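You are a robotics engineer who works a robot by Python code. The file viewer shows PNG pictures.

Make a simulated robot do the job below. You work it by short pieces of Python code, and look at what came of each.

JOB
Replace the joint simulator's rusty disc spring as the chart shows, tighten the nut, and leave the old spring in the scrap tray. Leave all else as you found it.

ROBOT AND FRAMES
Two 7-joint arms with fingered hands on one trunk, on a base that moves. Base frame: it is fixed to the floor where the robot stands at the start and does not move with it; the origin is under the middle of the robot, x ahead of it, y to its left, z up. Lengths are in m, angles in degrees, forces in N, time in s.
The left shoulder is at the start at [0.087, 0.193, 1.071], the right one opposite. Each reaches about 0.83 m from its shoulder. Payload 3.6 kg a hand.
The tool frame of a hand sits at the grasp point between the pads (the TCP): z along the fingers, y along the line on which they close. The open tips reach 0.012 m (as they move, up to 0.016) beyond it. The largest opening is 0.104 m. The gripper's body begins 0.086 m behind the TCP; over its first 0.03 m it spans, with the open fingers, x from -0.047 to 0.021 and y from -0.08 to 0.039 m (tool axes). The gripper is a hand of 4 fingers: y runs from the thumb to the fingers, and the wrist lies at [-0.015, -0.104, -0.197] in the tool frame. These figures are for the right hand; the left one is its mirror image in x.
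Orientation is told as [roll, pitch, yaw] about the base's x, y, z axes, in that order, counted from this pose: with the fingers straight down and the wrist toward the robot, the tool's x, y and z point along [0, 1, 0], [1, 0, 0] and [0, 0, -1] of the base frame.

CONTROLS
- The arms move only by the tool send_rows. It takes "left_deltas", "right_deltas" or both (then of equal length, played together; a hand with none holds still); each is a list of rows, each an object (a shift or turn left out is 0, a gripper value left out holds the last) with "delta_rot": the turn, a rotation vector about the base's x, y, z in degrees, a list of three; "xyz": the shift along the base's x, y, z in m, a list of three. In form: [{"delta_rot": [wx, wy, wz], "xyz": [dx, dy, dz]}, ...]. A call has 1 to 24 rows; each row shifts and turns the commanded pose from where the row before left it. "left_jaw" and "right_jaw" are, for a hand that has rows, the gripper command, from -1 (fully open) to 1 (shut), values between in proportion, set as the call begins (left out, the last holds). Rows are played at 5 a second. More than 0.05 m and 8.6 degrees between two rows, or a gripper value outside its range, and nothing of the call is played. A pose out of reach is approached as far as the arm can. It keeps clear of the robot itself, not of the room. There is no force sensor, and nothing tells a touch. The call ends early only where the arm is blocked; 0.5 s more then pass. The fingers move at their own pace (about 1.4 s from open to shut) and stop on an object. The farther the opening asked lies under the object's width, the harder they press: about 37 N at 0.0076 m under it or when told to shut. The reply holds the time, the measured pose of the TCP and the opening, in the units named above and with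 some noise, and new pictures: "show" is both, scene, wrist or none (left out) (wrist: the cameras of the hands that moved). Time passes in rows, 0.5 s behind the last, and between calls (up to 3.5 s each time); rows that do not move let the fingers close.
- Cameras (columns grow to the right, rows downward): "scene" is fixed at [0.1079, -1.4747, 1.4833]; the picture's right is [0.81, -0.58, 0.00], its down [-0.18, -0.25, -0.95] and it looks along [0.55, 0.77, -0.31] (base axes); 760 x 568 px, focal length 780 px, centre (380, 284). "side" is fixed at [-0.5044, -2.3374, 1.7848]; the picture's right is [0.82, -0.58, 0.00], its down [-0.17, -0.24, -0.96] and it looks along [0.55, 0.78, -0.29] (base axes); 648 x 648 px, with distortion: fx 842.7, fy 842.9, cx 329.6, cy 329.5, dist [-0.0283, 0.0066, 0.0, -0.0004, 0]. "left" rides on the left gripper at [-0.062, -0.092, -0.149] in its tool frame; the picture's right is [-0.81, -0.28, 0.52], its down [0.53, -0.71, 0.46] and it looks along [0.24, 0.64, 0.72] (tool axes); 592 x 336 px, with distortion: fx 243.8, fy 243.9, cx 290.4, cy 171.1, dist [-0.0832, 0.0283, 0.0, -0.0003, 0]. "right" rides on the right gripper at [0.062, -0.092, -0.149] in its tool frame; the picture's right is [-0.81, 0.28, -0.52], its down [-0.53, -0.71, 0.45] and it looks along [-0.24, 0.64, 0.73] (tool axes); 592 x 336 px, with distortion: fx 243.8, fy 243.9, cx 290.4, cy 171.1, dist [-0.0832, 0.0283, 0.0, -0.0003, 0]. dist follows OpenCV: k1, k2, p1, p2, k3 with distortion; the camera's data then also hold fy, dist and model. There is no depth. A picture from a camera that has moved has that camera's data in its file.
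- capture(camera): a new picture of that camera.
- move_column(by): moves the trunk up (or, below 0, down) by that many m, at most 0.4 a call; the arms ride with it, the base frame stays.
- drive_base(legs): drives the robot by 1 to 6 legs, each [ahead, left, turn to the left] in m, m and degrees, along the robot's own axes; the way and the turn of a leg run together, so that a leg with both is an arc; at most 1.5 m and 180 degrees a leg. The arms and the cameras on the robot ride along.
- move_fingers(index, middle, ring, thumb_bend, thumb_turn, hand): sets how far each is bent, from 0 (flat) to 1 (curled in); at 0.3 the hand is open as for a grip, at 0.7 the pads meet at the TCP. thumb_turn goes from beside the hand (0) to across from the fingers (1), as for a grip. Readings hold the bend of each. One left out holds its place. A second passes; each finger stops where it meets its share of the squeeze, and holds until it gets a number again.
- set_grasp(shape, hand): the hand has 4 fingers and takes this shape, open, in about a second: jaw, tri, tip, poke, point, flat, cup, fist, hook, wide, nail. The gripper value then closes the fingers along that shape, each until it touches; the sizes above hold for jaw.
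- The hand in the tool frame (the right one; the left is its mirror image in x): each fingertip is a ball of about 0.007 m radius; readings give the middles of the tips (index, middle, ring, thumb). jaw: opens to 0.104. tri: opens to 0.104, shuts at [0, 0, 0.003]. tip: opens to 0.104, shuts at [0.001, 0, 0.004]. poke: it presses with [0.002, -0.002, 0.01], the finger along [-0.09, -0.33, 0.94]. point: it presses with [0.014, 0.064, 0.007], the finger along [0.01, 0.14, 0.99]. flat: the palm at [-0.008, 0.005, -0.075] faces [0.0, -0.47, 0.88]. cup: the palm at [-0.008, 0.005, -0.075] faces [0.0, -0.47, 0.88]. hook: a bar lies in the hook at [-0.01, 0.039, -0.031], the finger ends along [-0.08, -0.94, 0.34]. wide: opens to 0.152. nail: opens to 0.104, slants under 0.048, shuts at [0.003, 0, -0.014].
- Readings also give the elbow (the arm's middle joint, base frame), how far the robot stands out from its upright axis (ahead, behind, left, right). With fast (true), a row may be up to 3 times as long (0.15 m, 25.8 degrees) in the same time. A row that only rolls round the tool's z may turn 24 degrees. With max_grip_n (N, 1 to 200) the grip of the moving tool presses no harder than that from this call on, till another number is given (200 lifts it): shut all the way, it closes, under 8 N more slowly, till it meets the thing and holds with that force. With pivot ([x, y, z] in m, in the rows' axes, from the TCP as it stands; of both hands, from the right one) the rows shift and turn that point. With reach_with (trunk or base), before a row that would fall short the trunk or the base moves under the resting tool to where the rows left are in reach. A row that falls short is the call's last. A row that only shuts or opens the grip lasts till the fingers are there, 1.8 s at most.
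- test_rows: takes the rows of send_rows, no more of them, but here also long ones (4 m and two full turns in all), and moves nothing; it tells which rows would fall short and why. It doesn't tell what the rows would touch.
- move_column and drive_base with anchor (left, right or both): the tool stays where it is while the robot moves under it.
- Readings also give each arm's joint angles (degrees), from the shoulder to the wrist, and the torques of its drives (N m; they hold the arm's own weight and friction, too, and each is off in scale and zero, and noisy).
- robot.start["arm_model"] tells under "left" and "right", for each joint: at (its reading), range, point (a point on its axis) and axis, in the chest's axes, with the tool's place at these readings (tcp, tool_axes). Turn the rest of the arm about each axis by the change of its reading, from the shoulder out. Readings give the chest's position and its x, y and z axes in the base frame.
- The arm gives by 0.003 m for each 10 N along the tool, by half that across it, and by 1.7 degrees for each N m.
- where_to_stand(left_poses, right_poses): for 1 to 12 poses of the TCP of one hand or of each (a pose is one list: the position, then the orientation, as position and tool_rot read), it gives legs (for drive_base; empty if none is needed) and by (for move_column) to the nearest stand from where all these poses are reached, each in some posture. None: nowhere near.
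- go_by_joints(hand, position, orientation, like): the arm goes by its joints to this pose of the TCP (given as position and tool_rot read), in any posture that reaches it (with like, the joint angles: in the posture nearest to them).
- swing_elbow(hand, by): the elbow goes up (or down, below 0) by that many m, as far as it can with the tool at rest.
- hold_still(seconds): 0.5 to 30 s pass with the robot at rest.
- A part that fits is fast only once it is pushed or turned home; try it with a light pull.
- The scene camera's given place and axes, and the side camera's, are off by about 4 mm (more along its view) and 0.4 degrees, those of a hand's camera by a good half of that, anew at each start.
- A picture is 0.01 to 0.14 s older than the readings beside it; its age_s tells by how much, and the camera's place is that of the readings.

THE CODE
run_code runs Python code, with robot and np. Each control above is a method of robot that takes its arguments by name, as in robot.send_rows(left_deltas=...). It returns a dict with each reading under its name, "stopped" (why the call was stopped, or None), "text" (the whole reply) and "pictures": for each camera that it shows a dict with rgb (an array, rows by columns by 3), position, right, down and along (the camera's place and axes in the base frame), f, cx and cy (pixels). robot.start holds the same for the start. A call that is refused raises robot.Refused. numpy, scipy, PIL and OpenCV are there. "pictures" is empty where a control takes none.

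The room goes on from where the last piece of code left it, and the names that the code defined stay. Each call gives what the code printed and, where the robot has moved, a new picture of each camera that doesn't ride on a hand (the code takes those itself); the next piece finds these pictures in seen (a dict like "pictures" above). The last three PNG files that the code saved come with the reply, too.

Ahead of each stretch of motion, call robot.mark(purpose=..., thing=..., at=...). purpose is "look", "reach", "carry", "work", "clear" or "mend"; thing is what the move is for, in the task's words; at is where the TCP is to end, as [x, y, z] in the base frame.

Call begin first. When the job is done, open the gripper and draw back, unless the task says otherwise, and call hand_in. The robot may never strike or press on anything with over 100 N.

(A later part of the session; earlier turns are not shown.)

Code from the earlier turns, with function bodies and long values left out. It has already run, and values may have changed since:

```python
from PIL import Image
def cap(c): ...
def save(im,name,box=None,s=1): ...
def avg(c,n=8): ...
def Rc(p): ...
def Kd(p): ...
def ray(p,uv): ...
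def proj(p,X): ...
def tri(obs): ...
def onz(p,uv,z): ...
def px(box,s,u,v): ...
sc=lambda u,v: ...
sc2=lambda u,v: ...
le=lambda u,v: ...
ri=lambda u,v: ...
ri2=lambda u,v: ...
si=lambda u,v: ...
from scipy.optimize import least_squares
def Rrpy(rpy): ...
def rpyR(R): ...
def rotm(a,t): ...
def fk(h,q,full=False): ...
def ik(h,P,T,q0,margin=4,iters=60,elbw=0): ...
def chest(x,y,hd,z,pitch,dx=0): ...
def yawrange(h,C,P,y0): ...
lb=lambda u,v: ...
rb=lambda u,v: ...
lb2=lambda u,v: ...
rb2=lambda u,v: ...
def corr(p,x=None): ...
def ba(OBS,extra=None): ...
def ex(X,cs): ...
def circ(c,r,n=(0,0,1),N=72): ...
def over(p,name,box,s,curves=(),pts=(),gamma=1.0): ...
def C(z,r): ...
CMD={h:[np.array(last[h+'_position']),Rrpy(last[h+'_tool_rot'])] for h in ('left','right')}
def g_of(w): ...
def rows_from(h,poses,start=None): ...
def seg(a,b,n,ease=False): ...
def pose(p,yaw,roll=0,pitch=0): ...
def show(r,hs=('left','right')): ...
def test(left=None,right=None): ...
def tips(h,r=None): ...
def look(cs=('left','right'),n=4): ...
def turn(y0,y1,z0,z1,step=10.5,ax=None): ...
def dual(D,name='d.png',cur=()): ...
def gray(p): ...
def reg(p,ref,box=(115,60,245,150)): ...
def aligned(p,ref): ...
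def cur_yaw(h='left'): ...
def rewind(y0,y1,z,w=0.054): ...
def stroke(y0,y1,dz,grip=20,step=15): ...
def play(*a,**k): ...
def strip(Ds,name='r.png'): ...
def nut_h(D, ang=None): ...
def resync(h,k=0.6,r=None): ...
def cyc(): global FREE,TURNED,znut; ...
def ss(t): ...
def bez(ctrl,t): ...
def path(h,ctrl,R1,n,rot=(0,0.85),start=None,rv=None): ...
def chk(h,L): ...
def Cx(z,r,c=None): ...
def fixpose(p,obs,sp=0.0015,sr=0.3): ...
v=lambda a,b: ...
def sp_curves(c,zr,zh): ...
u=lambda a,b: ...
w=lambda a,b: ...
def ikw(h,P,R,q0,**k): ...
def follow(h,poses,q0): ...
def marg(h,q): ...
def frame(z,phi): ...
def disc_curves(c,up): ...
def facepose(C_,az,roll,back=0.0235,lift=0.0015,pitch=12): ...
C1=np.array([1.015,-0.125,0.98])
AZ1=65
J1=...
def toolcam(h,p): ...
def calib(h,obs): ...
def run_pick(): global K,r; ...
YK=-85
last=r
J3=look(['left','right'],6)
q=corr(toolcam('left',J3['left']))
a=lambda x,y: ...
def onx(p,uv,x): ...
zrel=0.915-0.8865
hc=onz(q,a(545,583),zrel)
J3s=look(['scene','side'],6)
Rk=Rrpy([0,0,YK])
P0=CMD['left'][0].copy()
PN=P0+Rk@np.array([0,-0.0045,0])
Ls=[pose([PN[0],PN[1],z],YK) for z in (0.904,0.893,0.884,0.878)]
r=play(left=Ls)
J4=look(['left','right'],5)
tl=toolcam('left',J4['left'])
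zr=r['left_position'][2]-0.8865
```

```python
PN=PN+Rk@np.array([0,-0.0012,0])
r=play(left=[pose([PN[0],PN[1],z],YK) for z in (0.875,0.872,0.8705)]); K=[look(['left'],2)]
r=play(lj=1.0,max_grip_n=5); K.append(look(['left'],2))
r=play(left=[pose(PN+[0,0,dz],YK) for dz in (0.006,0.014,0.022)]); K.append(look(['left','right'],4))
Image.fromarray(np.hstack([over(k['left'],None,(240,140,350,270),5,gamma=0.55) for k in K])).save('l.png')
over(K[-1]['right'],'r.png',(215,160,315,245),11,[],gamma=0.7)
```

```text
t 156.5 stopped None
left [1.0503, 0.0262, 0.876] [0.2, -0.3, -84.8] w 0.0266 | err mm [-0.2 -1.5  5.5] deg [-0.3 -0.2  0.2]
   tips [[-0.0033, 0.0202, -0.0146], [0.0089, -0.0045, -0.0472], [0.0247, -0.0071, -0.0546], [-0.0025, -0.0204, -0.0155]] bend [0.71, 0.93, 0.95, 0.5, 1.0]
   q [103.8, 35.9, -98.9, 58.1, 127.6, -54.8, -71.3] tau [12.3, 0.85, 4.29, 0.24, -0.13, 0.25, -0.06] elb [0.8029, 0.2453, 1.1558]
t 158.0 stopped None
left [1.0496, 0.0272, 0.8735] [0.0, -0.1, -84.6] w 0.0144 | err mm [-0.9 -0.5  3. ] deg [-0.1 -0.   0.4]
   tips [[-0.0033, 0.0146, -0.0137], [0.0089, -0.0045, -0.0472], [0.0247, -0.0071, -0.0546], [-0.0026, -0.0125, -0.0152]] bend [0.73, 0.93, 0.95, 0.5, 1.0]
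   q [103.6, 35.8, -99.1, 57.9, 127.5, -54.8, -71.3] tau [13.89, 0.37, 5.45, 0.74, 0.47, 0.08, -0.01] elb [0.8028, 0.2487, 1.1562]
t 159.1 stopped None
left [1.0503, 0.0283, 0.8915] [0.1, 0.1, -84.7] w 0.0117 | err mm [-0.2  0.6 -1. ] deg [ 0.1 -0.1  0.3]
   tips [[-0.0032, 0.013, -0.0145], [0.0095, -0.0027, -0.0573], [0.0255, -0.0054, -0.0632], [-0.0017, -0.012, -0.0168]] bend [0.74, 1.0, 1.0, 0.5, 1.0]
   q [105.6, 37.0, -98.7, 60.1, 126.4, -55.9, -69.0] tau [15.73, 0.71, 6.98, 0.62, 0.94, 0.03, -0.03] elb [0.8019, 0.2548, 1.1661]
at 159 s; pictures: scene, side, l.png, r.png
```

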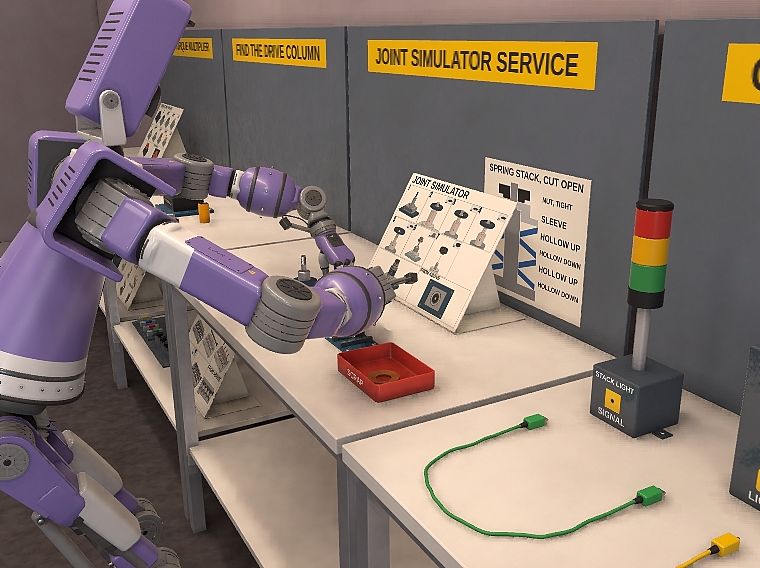

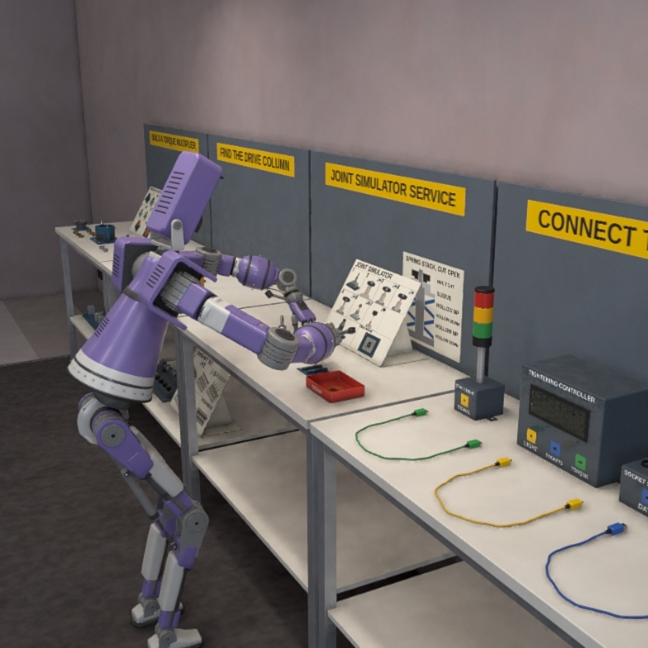

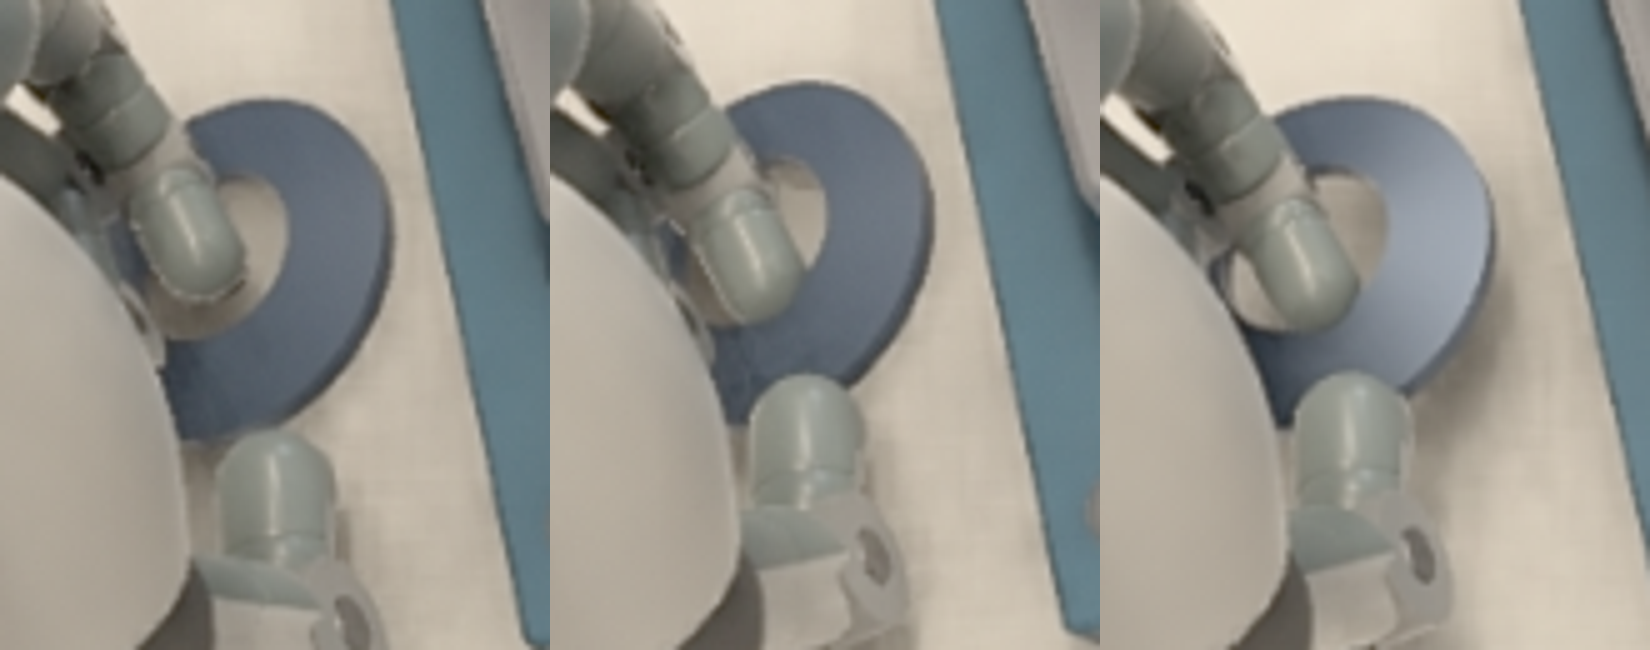

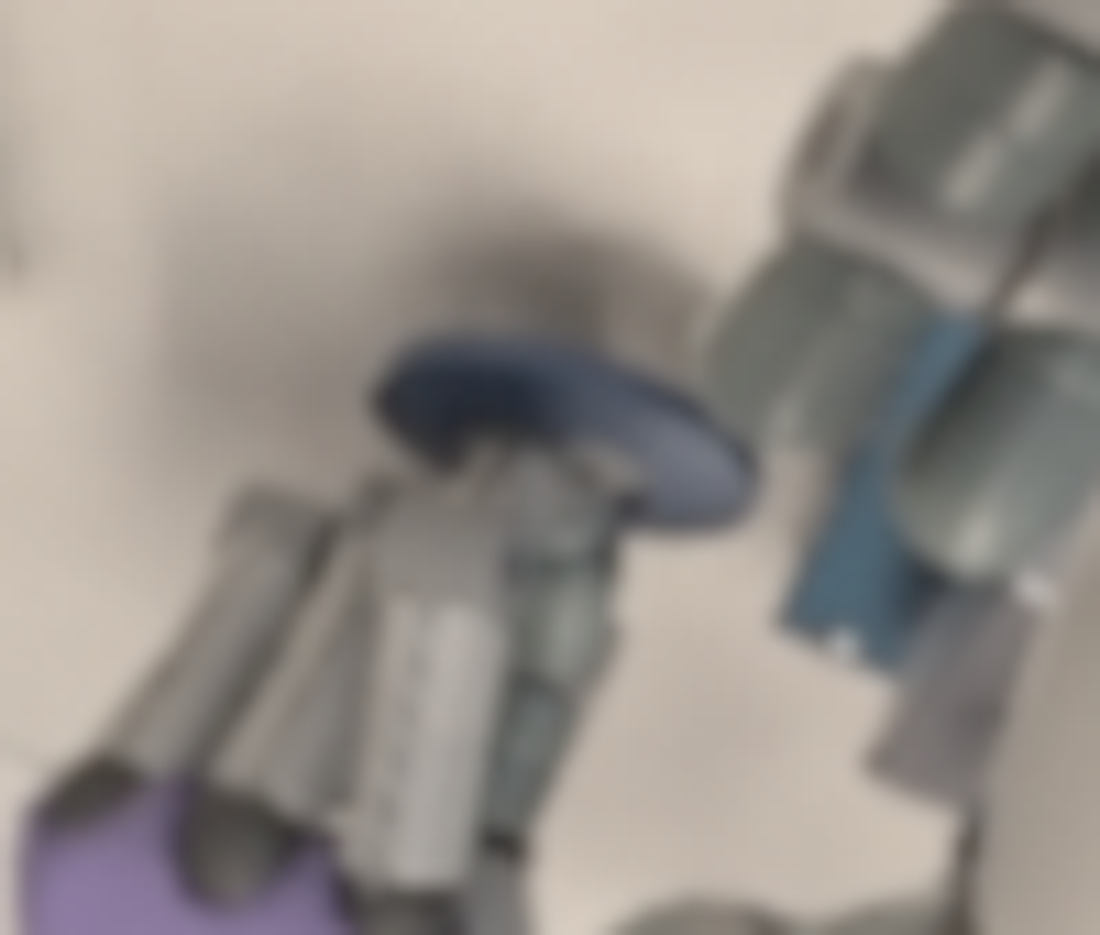

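```python
M1=look(['left','right'],6)
over(M1['left'],'l.png',(250,145,340,245),12,gamma=0.55)
over(M1['right'],'r.png',(235,175,295,225),18,[],gamma=0.7)
print(np.abs(M1['left']['rgb']-K[-1]['left']['rgb'])[150:240,260:330].mean())
```

```text
0.6136199294532627
at 159 s; pictures: l.png, r.png
```

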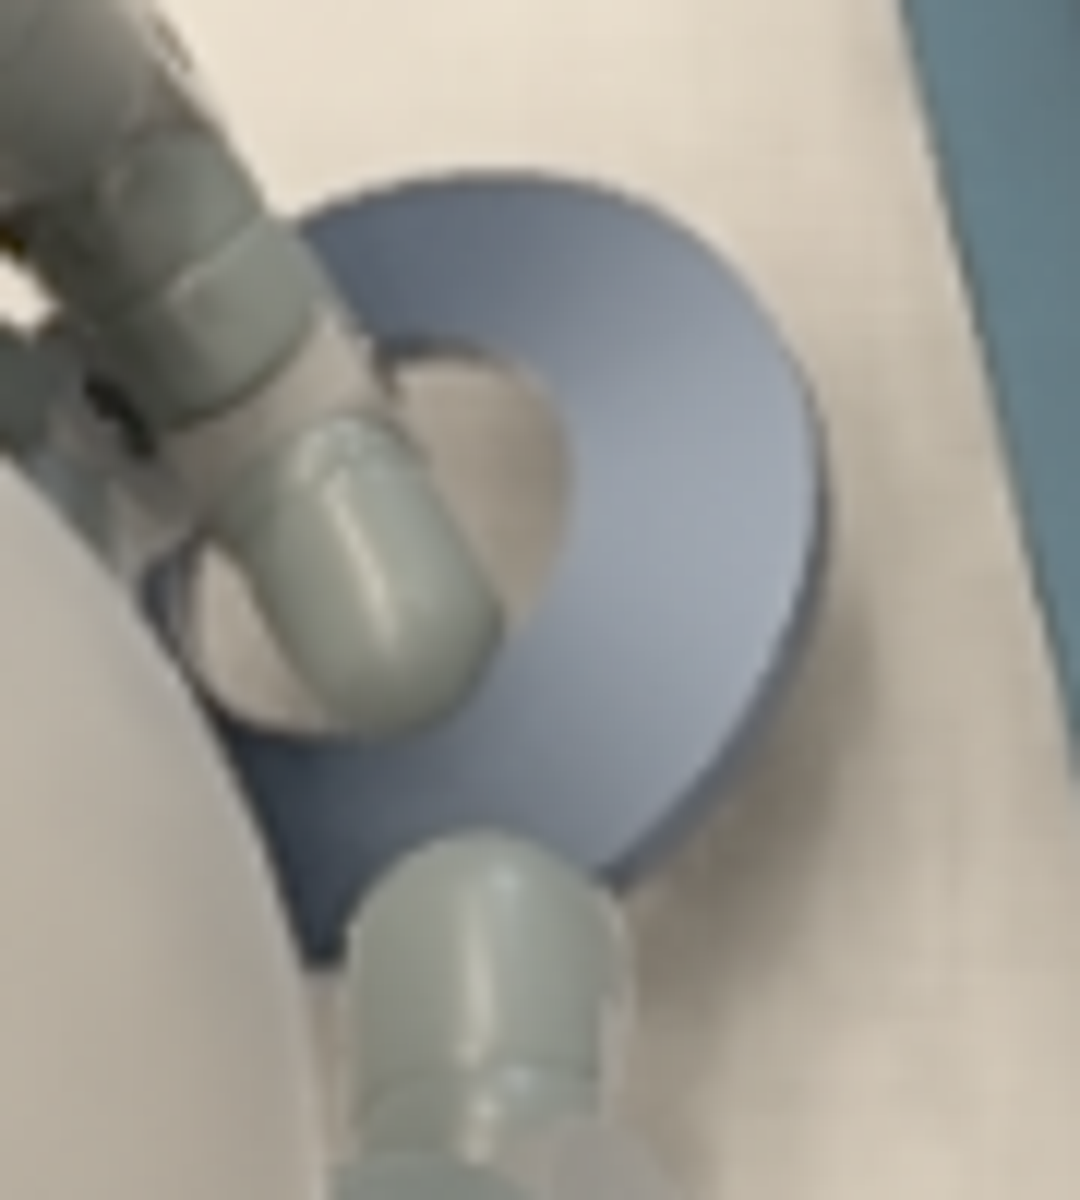

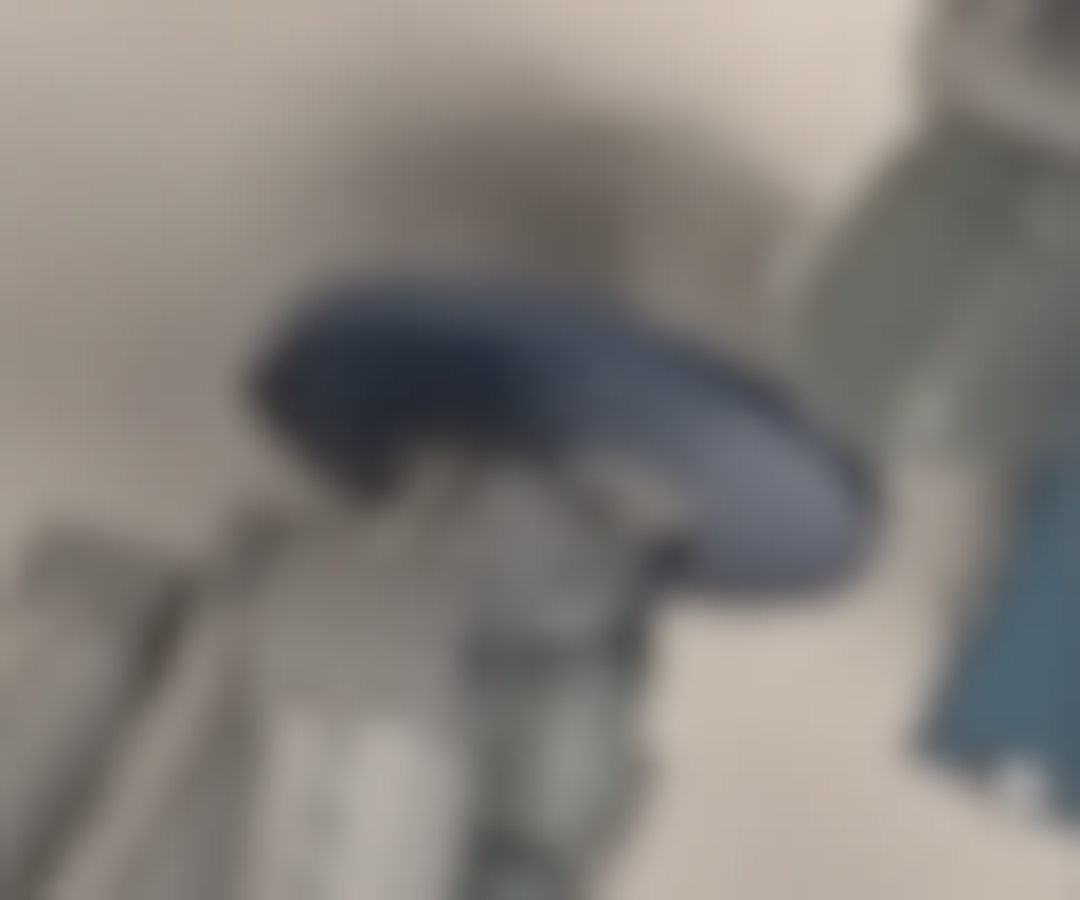

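```python
def dist_curve(uv,cv):
    a=cv[:-1]; b=cv[1:]; d=b-a; t=np.clip(((uv-a)*d).sum(1)/(d*d).sum(1),0,1); q=a+d*t[:,None]; k=np.argmin(((q-uv)**2).sum(1))
    n=np.array([d[k][1],-d[k][0]]); n/=np.linalg.norm(n); return (uv-q[k])@n
DIM={'R':0.0285,'r':0.0138,'h':0.0035,'t':0.003}
def disc_model(c,n,D=None):
    D=D or DIM; n=np.array(n)/np.linalg.norm(n); c=np.array(c)   # c: centre of the rim's edge on the convex side, n: toward the convex side
    return {'oc':circ(c,D['R'],n,120),'oh':circ(c-n*D['t'],D['R']-0.0007,n,120),'ic':circ(c+n*D['h'],D['r']+0.0003,n,120),'ih':circ(c+n*(D['h']-D['t']),D['r']-0.0004,n,120)}
def fit_disc(obs,c0,n0,free_dim=False,prior_c=0.02):
    n0=np.array(n0,float)/np.linalg.norm(n0); a=np.cross(n0,[1,0.1,0.2]); a/=np.linalg.norm(a); b=np.cross(n0,a)
    def un(x):
        D=dict(DIM)
        if free_dim: D['R']+=x[5]; D['r']+=x[6]; D['h']+=x[7]; D['t']+=x[8]
        n=n0+a*x[3]*30+b*x[4]*30
        return np.array(c0)+x[:3],n/np.linalg.norm(n),D
    def f(x):
        c,n,D=un(x); M=disc_model(c,n,D); r=[]
        for p,key,uvs in obs:
            cv=proj(p,M[key]); r+=[dist_curve(np.array(u),cv)/0.3 for u in uvs]
        r+=list(x[:3]/prior_c)
        if free_dim: r+=list(x[3:5]*30/0.003)+list(x[5:]/0.002)
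        return np.array(r)
    s=least_squares(f,np.zeros(9 if free_dim else 5),x_scale=0.001,diff_step=None,loss='soft_l1')
    c,n,D=un(s.x); print('c',c.round(4),'n',n.round(3),'rms',(np.sqrt(np.mean(s.fun**2))*0.3).round(2),{k:round(v,4) for k,v in D.items()} if free_dim else '')
    return c,n,D
# size, from J1 (on the bench)
q=corr(toolcam('left',J1['left'])); a=lambda L_:[px((270,180),10,*u) for u in L_]
obs=[(q,'oc',a([(181,570),(200,440),(260,340),(350,252),(450,208),(520,200),(620,222),(720,290),(790,500),(760,670),(650,795)])),
     (q,'oh',a([(808,500),(780,670),(700,770),(600,845)])),
     (q,'ic',a([(610,500),(590,590),(520,660),(440,682),(350,655),(310,540),(350,420),(470,348),(560,375)])),
     (q,'ih',a([(330,520),(360,435),(420,380)]))]
c,n,D=fit_disc(obs,[-0.002,0,0.0362],[0,0,-1],True,prior_c=np.array([0.02,0.02,0.0008])); DIM.update(D)
q=corr(toolcam('left',M1['left'])); a=lambda L_:[px((250,145),12,*u) for u in L_]
obs=[(q,'oc',a([(310,213),(400,181),(510,171),(620,187),(720,255),(790,350),(815,470),(805,590),(760,700),(690,790),(620,868)])),
     (q,'oh',a([(832,520),(800,655),(735,770),(650,868)])),
     (q,'ic',a([(400,335),(480,343),(545,385),(573,470),(555,570),(515,640),(300,735),(235,720),(175,610)])),
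     (q,'ih',a([(410,363),(465,358),(190,625),(200,560)]))]
cL,nL,_=fit_disc(obs,[-0.002,0.021,-0.006],[0,0,-1])
over(toolcam('left',M1['left']),'l.png',(250,145,340,245),10,list(disc_model(cL,nL).values()),last['left_fingertips'],gamma=0.55)
Pl=np.array(last['left_position']); Rl=Rrpy(last['left_tool_rot'])
over(M1['right'],'r.png',(235,175,295,225),14,list(disc_model(Pl+Rl@cL,Rl@nL).values()),gamma=0.7)
```

```text
c [-0.0013  0.0009  0.0362] n [ 0.    -0.001 -1.   ] rms 0.36 {'R': 0.0294, 'r': 0.0143, 'h': 0.0029, 't': 0.0033}
c [-0.002   0.0229 -0.0098] n [-0.141 -0.018 -0.99 ] rms 0.33
at 159 s; pictures: l.png, r.png
```

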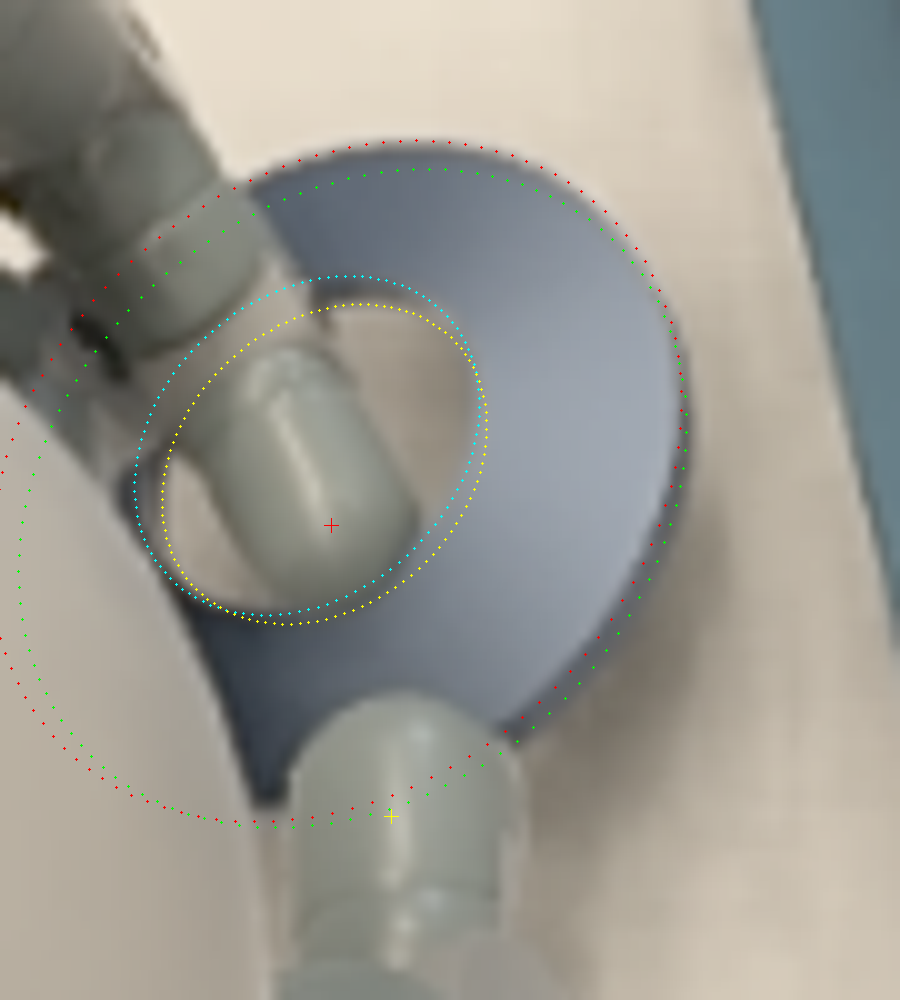

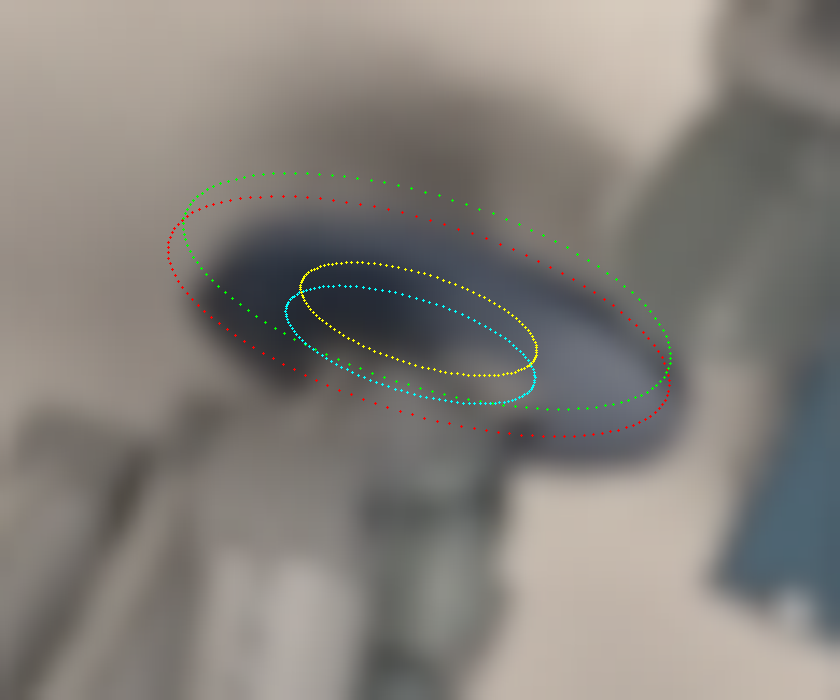

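```python
G_=facepose(C1,AZ1,0); PC=G_[0]+G_[1]@np.array([0,0,0.0035])
def pinch_pt(c,n,toward,rad=0.0226):
    u=np.array(toward,float); u-=n*(u@n); u/=np.linalg.norm(u)
    return c+u*rad+n*(DIM['h']*(DIM['R']-rad)/(DIM['R']-DIM['r'])-DIM['t']/2)
pp=pinch_pt(cL,nL,[-1,0,0]); print(pp)
YH=AZ1-90; PLH=PC-Rrpy([0,0,YH])@pp; print(PLH)
robot.mark(purpose='mend',thing='new disc spring',at=PLH.tolist())
L=path('left',[[1.055,0.02,0.96],[1.055,-0.08,0.985],PLH],Rrpy([0,0,YH]),14,rot=(0.3,1.0)); chk('left',L)
for a in L[::2]: print(a[0].round(3),round(rpyR(a[1])[2]),'thumb base',(a[0]+a[1]@[0,-0.065,-0.07]).round(3))
t=test(left=L+[L[-1]],right=[CMD['right']]*14+[G_])
if 'every row' in t:
    r=play(left=L); M2=look(['left','right'],6); show(r,['right'])
    Pl=np.array(last['left_position']); Rl=Rrpy(last['left_tool_rot']); Pr=np.array(last['right_position']); Rr_=Rrpy(last['right_tool_rot'])
    rt=[(t_-Pl)@Rl for t_ in tips('right')]
    over(toolcam('left',M2['left']),'l.png',(250,100,450,260),6,list(disc_model(cL,nL).values())[::2],rt,gamma=0.55)
    over(toolcam('right',M2['right']),'r.png',(190,160,350,320),7,list(disc_model((Pl+Rl@cL-Pr)@Rr_,(Rl@nL)@Rr_).values())[::2],last['right_fingertips'],gamma=0.55)
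```

```text
[-0.02428747  0.02295815 -0.00626759]
[ 0.99600482 -0.1114117   0.97523241]
max step 0.0192 7.01 14
[1.051 0.027 0.898] -85 thumb base [1.045 0.092 0.968]
[1.052 0.019 0.919] -85 thumb base [1.046 0.084 0.989]
[ 1.052 -0.002  0.944] -81 thumb base [1.042 0.063 1.014]
[ 1.047 -0.033  0.963] -69 thumb base [1.024 0.027 1.033]
[ 1.035 -0.067  0.974] -56 thumb base [ 0.999 -0.014  1.044]
[ 1.018 -0.094  0.977] -42 thumb base [ 0.969 -0.051  1.047]
[ 1.001 -0.109  0.976] -30 thumb base [ 0.944 -0.076  1.046]
every row is in reach
left fingertips at the last pose, as now bent (base frame): [[1.006, -0.12, 0.99], [0.996, -0.103, 1.033], [1.001, -0.087, 1.04], [0.983, -0.109, 0.992]]
right fingertips at the last pose, as now bent (base frame): [[1.015, -0.143, 0.958], [0.999, -0.136, 0.958], [0.957, -0.188, 0.976], [1.002, -0.15, 1.006]]
t 162.4 stopped None
left [0.9955, -0.1132, 0.9772] [0.2, -0.2, -24.7] w 0.0117 | err mm [-0.5 -1.8  2. ] deg [ 0.1 -0.3  0.3]
   tips [[-0.0032, 0.013, -0.0145], [0.0095, -0.0027, -0.0573], [0.0255, -0.0054, -0.0632], [-0.0017, -0.012, -0.0168]] bend [0.74, 1.0, 1.0, 0.5, 1.0]
   q [134.1, 24.4, -122.1, 101.2, 64.0, -46.8, 75.0] tau [13.92, 0.02, 7.28, -0.7, -0.59, 0.04, 0.02] elb [0.8148, 0.1904, 1.2908]
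t 162.4 stopped None
right [0.9894, -0.1742, 0.9743] [179.1, 77.9, 63.9] w 0.0332 | err mm [-1.4  1.6 -0.1] deg [ 0.  -0.2 -0.2]
   tips [[0.009, 0.0243, 0.0038], [-0.0094, 0.0243, 0.0044], [-0.0247, -0.0071, -0.0551], [-0.0003, -0.0253, 0.0028]] bend [0.57, 0.57, 0.95, 0.57, 1.0]
   q [78.8, 47.9, -70.2, 91.0, -57.1, 35.2, -65.6] tau [14.21, 4.01, 5.93, 2.86, 0.56, -0.34, -0.11] elb [0.6329, -0.4918, 1.0838]
at 162 s; pictures: scene, side, l.png, r.png
```

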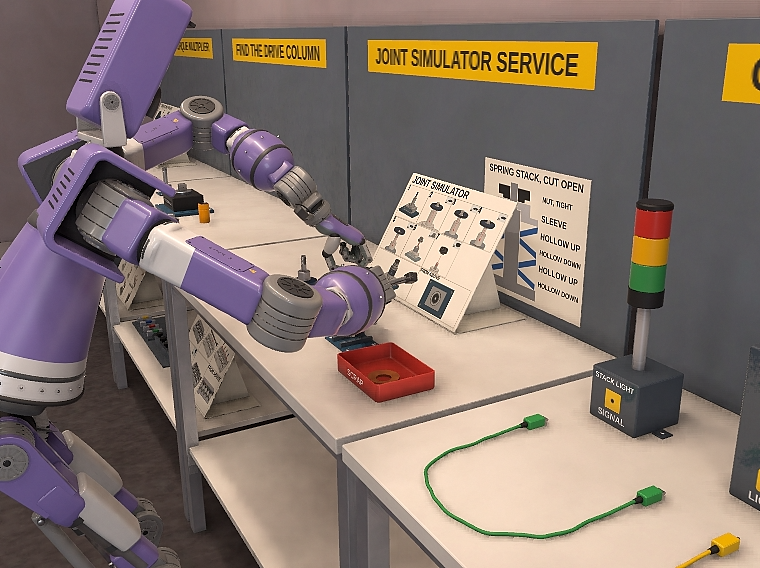

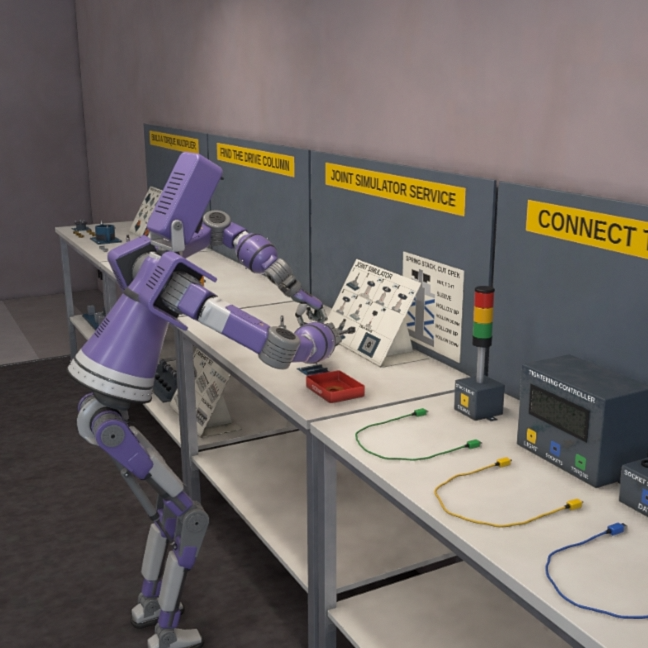

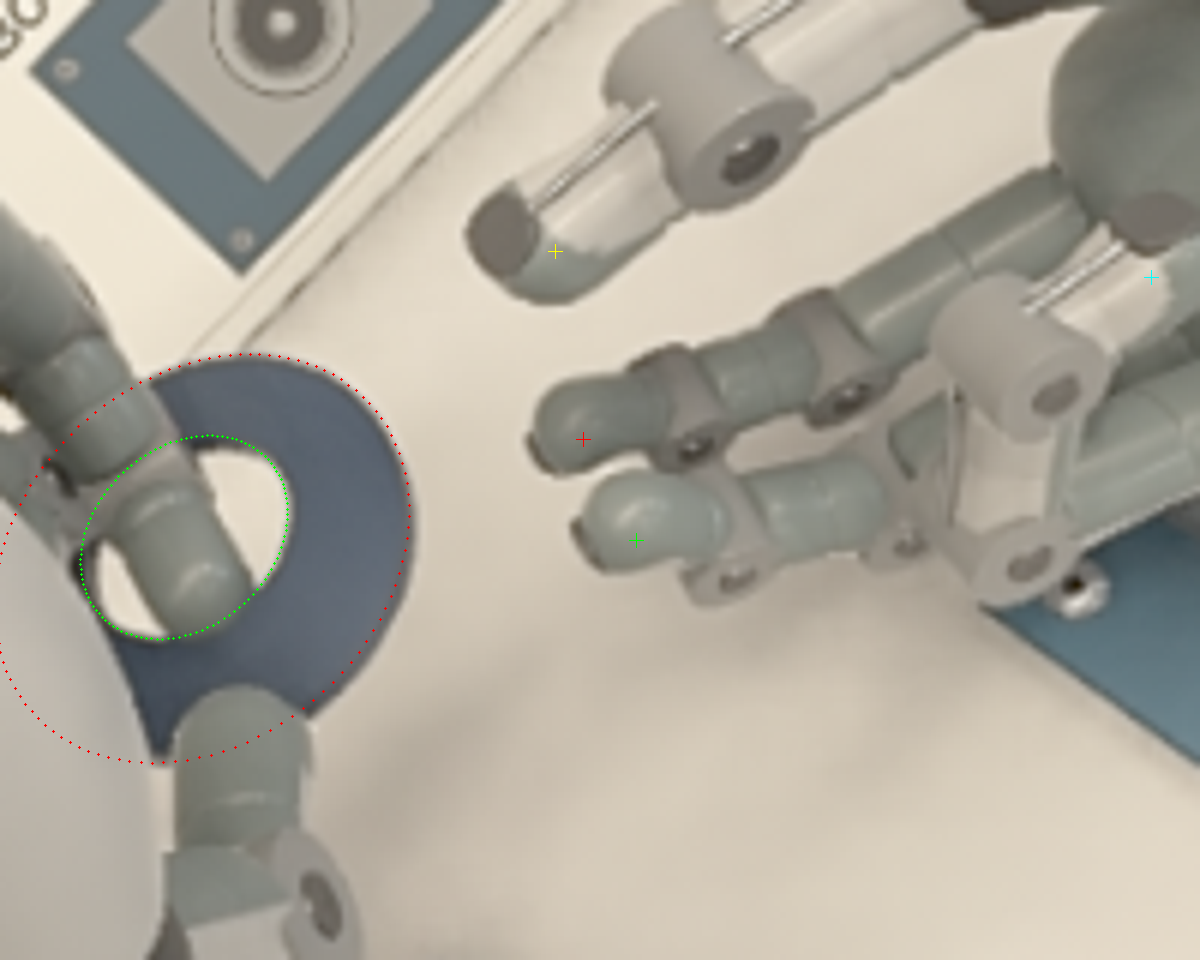

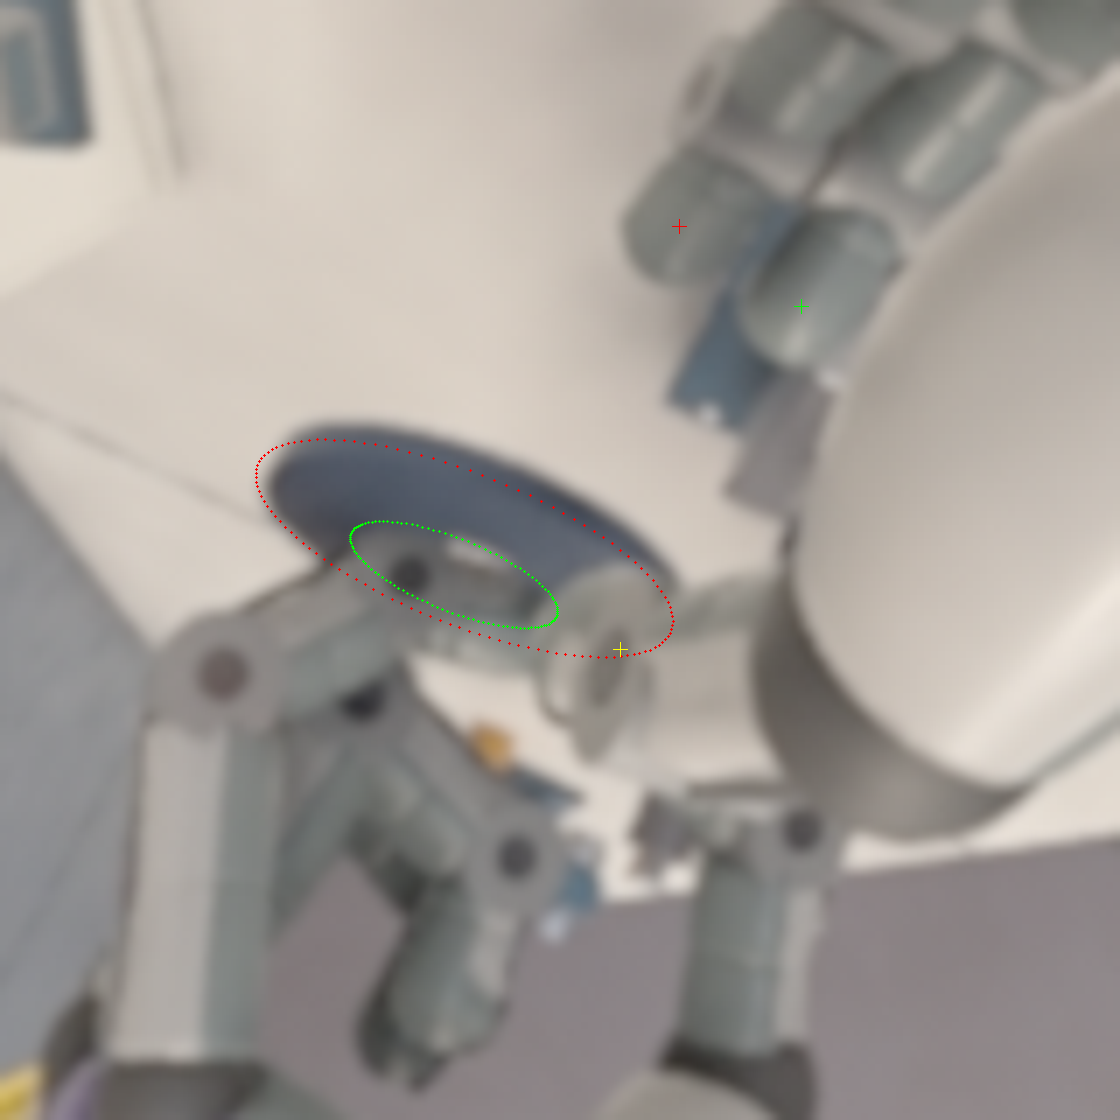

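```python
ppR=(Pl+Rl@pp-Pr)@Rr_+np.array([-0.0018,0,0]); print('pinch point in right tool',ppR)
d=CMD['right'][1]@(ppR-np.array([0,0,0.0036]))
tg=[CMD['right'][0]+d,CMD['right'][1]]
robot.mark(purpose='mend',thing='new disc spring',at=tg[0].tolist())
r=play(right=seg(CMD['right'],tg,5,ease=True),rj=g_of(0.022)); M3=look(['left','right'],3)
r=play(rj=1.0,max_grip_n=18); show(r,['left']); M4=look(['left','right'],5)
Image.fromarray(np.hstack([over(k['left'],None,(250,125,380,255),6,gamma=0.55) for k in (M3,M4)])).save('l.png')
Image.fromarray(np.hstack([over(k['right'],None,(215,160,345,290),6,gamma=0.55) for k in (M3,M4)])).save('r.png')
```

```text
pinch point in right tool [ 0.000913   -0.0018906   0.03485496]
t 163.9 stopped None
right [1.0025, -0.1484, 0.9817] [179.2, 77.7, 64.1] w 0.0212 | err mm [-1.9  0.4 -1. ] deg [ 0.2 -0.3 -0.1]
   tips [[0.0075, 0.0178, 0.0048], [-0.0089, 0.0181, 0.0038], [-0.0246, -0.0065, -0.0547], [-0.0004, -0.0194, 0.0041]] bend [0.61, 0.61, 0.95, 0.62, 1.0]
   q [81.6, 44.2, -72.3, 89.9, -60.1, 33.6, -61.1] tau [15.07, 3.26, 6.1, 2.83, 0.49, -0.32, -0.15] elb [0.6483, -0.481, 1.085]
t 165.6 stopped None
right [1.0025, -0.1484, 0.9816] [179.1, 77.9, 63.9] w 0.0015 | err mm [-1.9  0.4 -1.1] deg [ 0.  -0.2 -0.2]
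   tips [[0.0079, 0.0062, 0.0039], [-0.0091, 0.0076, 0.0041], [-0.0248, -0.0071, -0.0608], [0.0, -0.0085, 0.0013]] bend [0.7, 0.7, 0.99, 0.69, 1.0]
   q [81.6, 44.2, -72.3, 89.9, -60.2, 33.6, -61.1] tau [15.22, 3.78, 6.36, 2.66, 0.56, -0.39, -0.1] elb [0.6483, -0.481, 1.085]
t 165.6 stopped None
left [0.9958, -0.1132, 0.977] [0.1, -0.2, -24.9] w 0.0116 | err mm [-0.2 -1.8  1.8] deg [ 0.  -0.2  0.1]
   tips [[-0.0032, 0.013, -0.0145], [0.0095, -0.0027, -0.0573], [0.0255, -0.0054, -0.0632], [-0.0036, -0.012, -0.0169]] bend [0.74, 1.0, 1.0, 0.5, 1.0]
   q [134.1, 24.4, -122.1, 101.0, 64.2, -46.7, 74.7] tau [14.68, 0.09, 7.06, -0.77, -0.5, 0.1, 0.01] elb [0.8145, 0.1892, 1.2921]
at 166 s; pictures: scene, side, l.png, r.png
```

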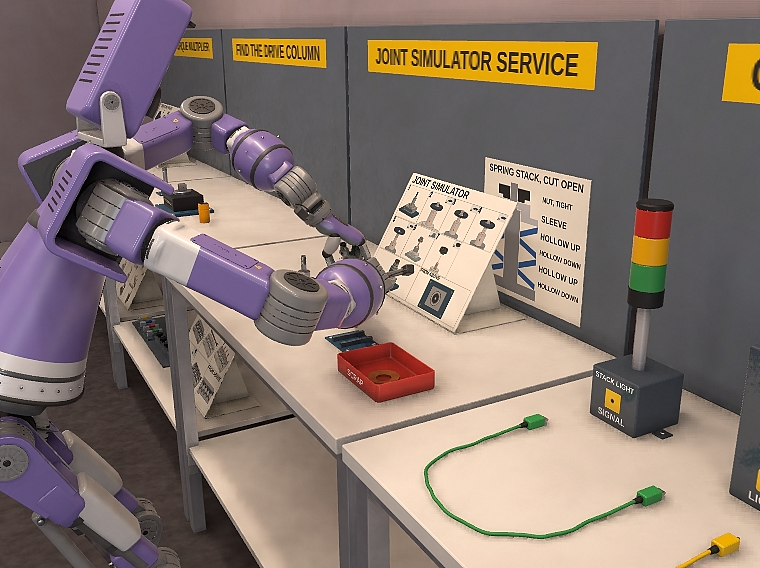

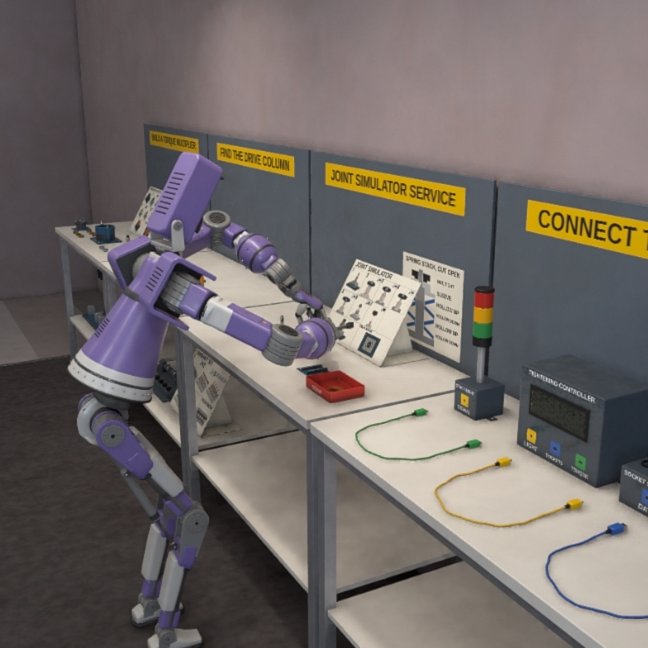

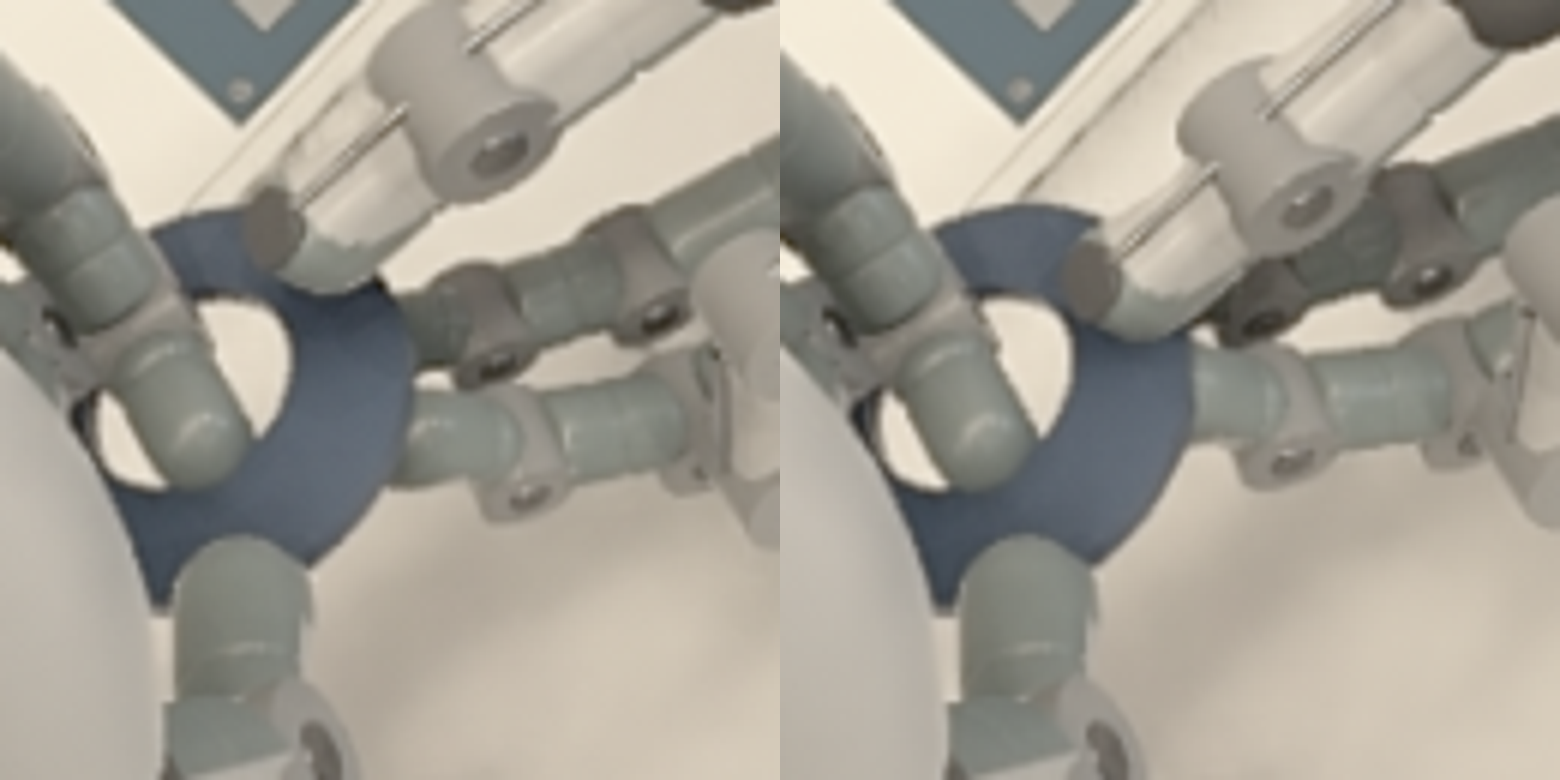

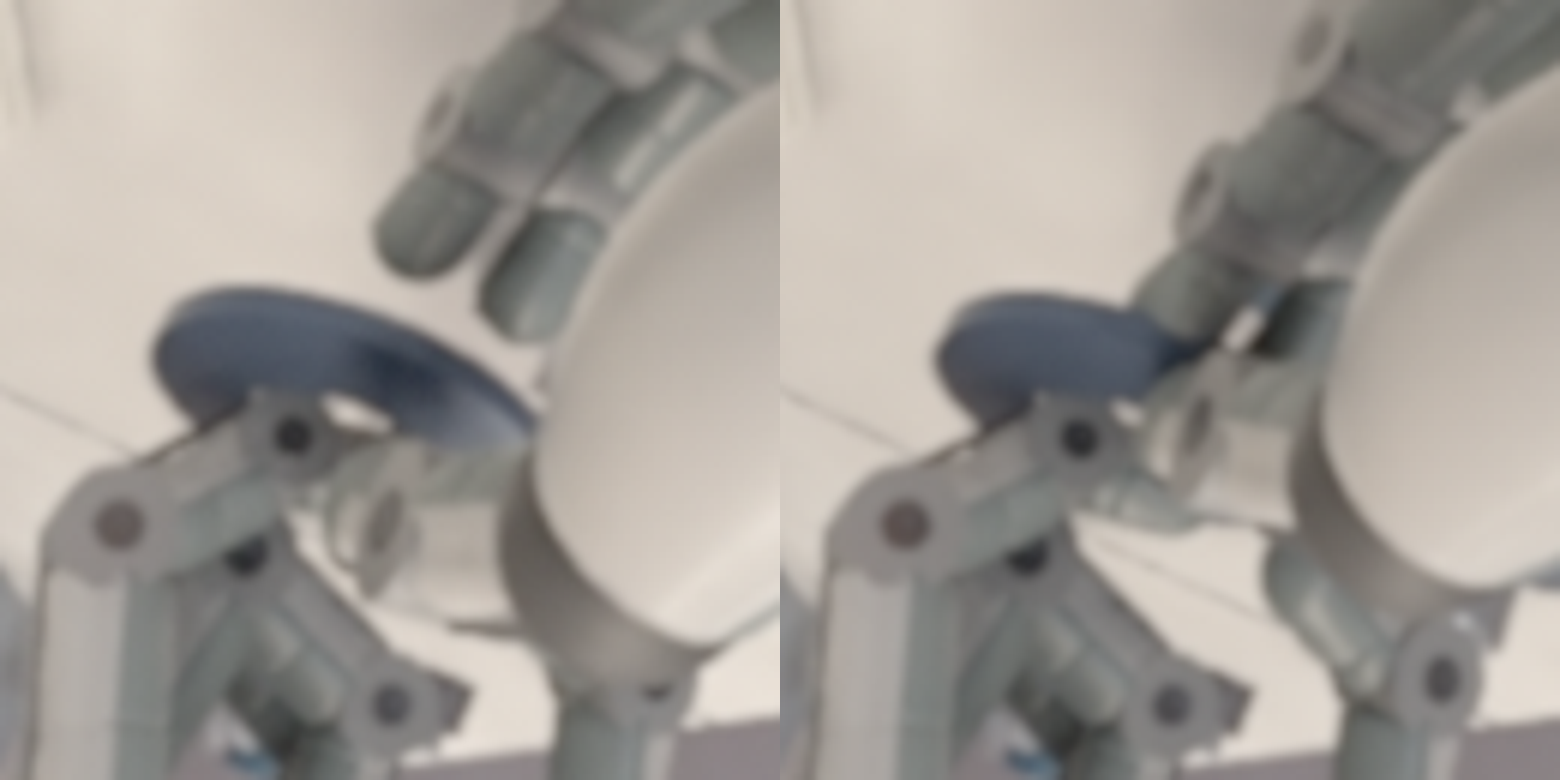

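```python
Pl=np.array(last['left_position']); Rl=Rrpy(last['left_tool_rot']); Pr=np.array(last['right_position']); Rr_=Rrpy(last['right_tool_rot'])
rt=[(t_-Pl)@Rl for t_ in tips('right')]
for nme,t_ in zip(('index','middle','ring','thumb'),rt):
    v=t_-cL; hh=v@nL; print(nme,t_.round(4),'radius',np.linalg.norm(v-hh*nL).round(4),'height',hh.round(4))
q=toolcam('left',M4['left'])
over(q,'l.png',(270,135,370,235),12,list(disc_model(cL,nL).values())[::2],[rt[0],rt[1],rt[3]],gamma=0.5)
```

```text
index [-0.024   0.0288  0.0007] radius 0.024 height -0.0073
middle [-0.0235  0.0118  0.002 ] radius 0.0255 height -0.0084
ring [-0.0899 -0.0042  0.0011] radius 0.0927 height 0.0022
thumb [-0.0296  0.0209 -0.0132] radius 0.0269 height 0.0073
at 166 s; pictures: l.png
```

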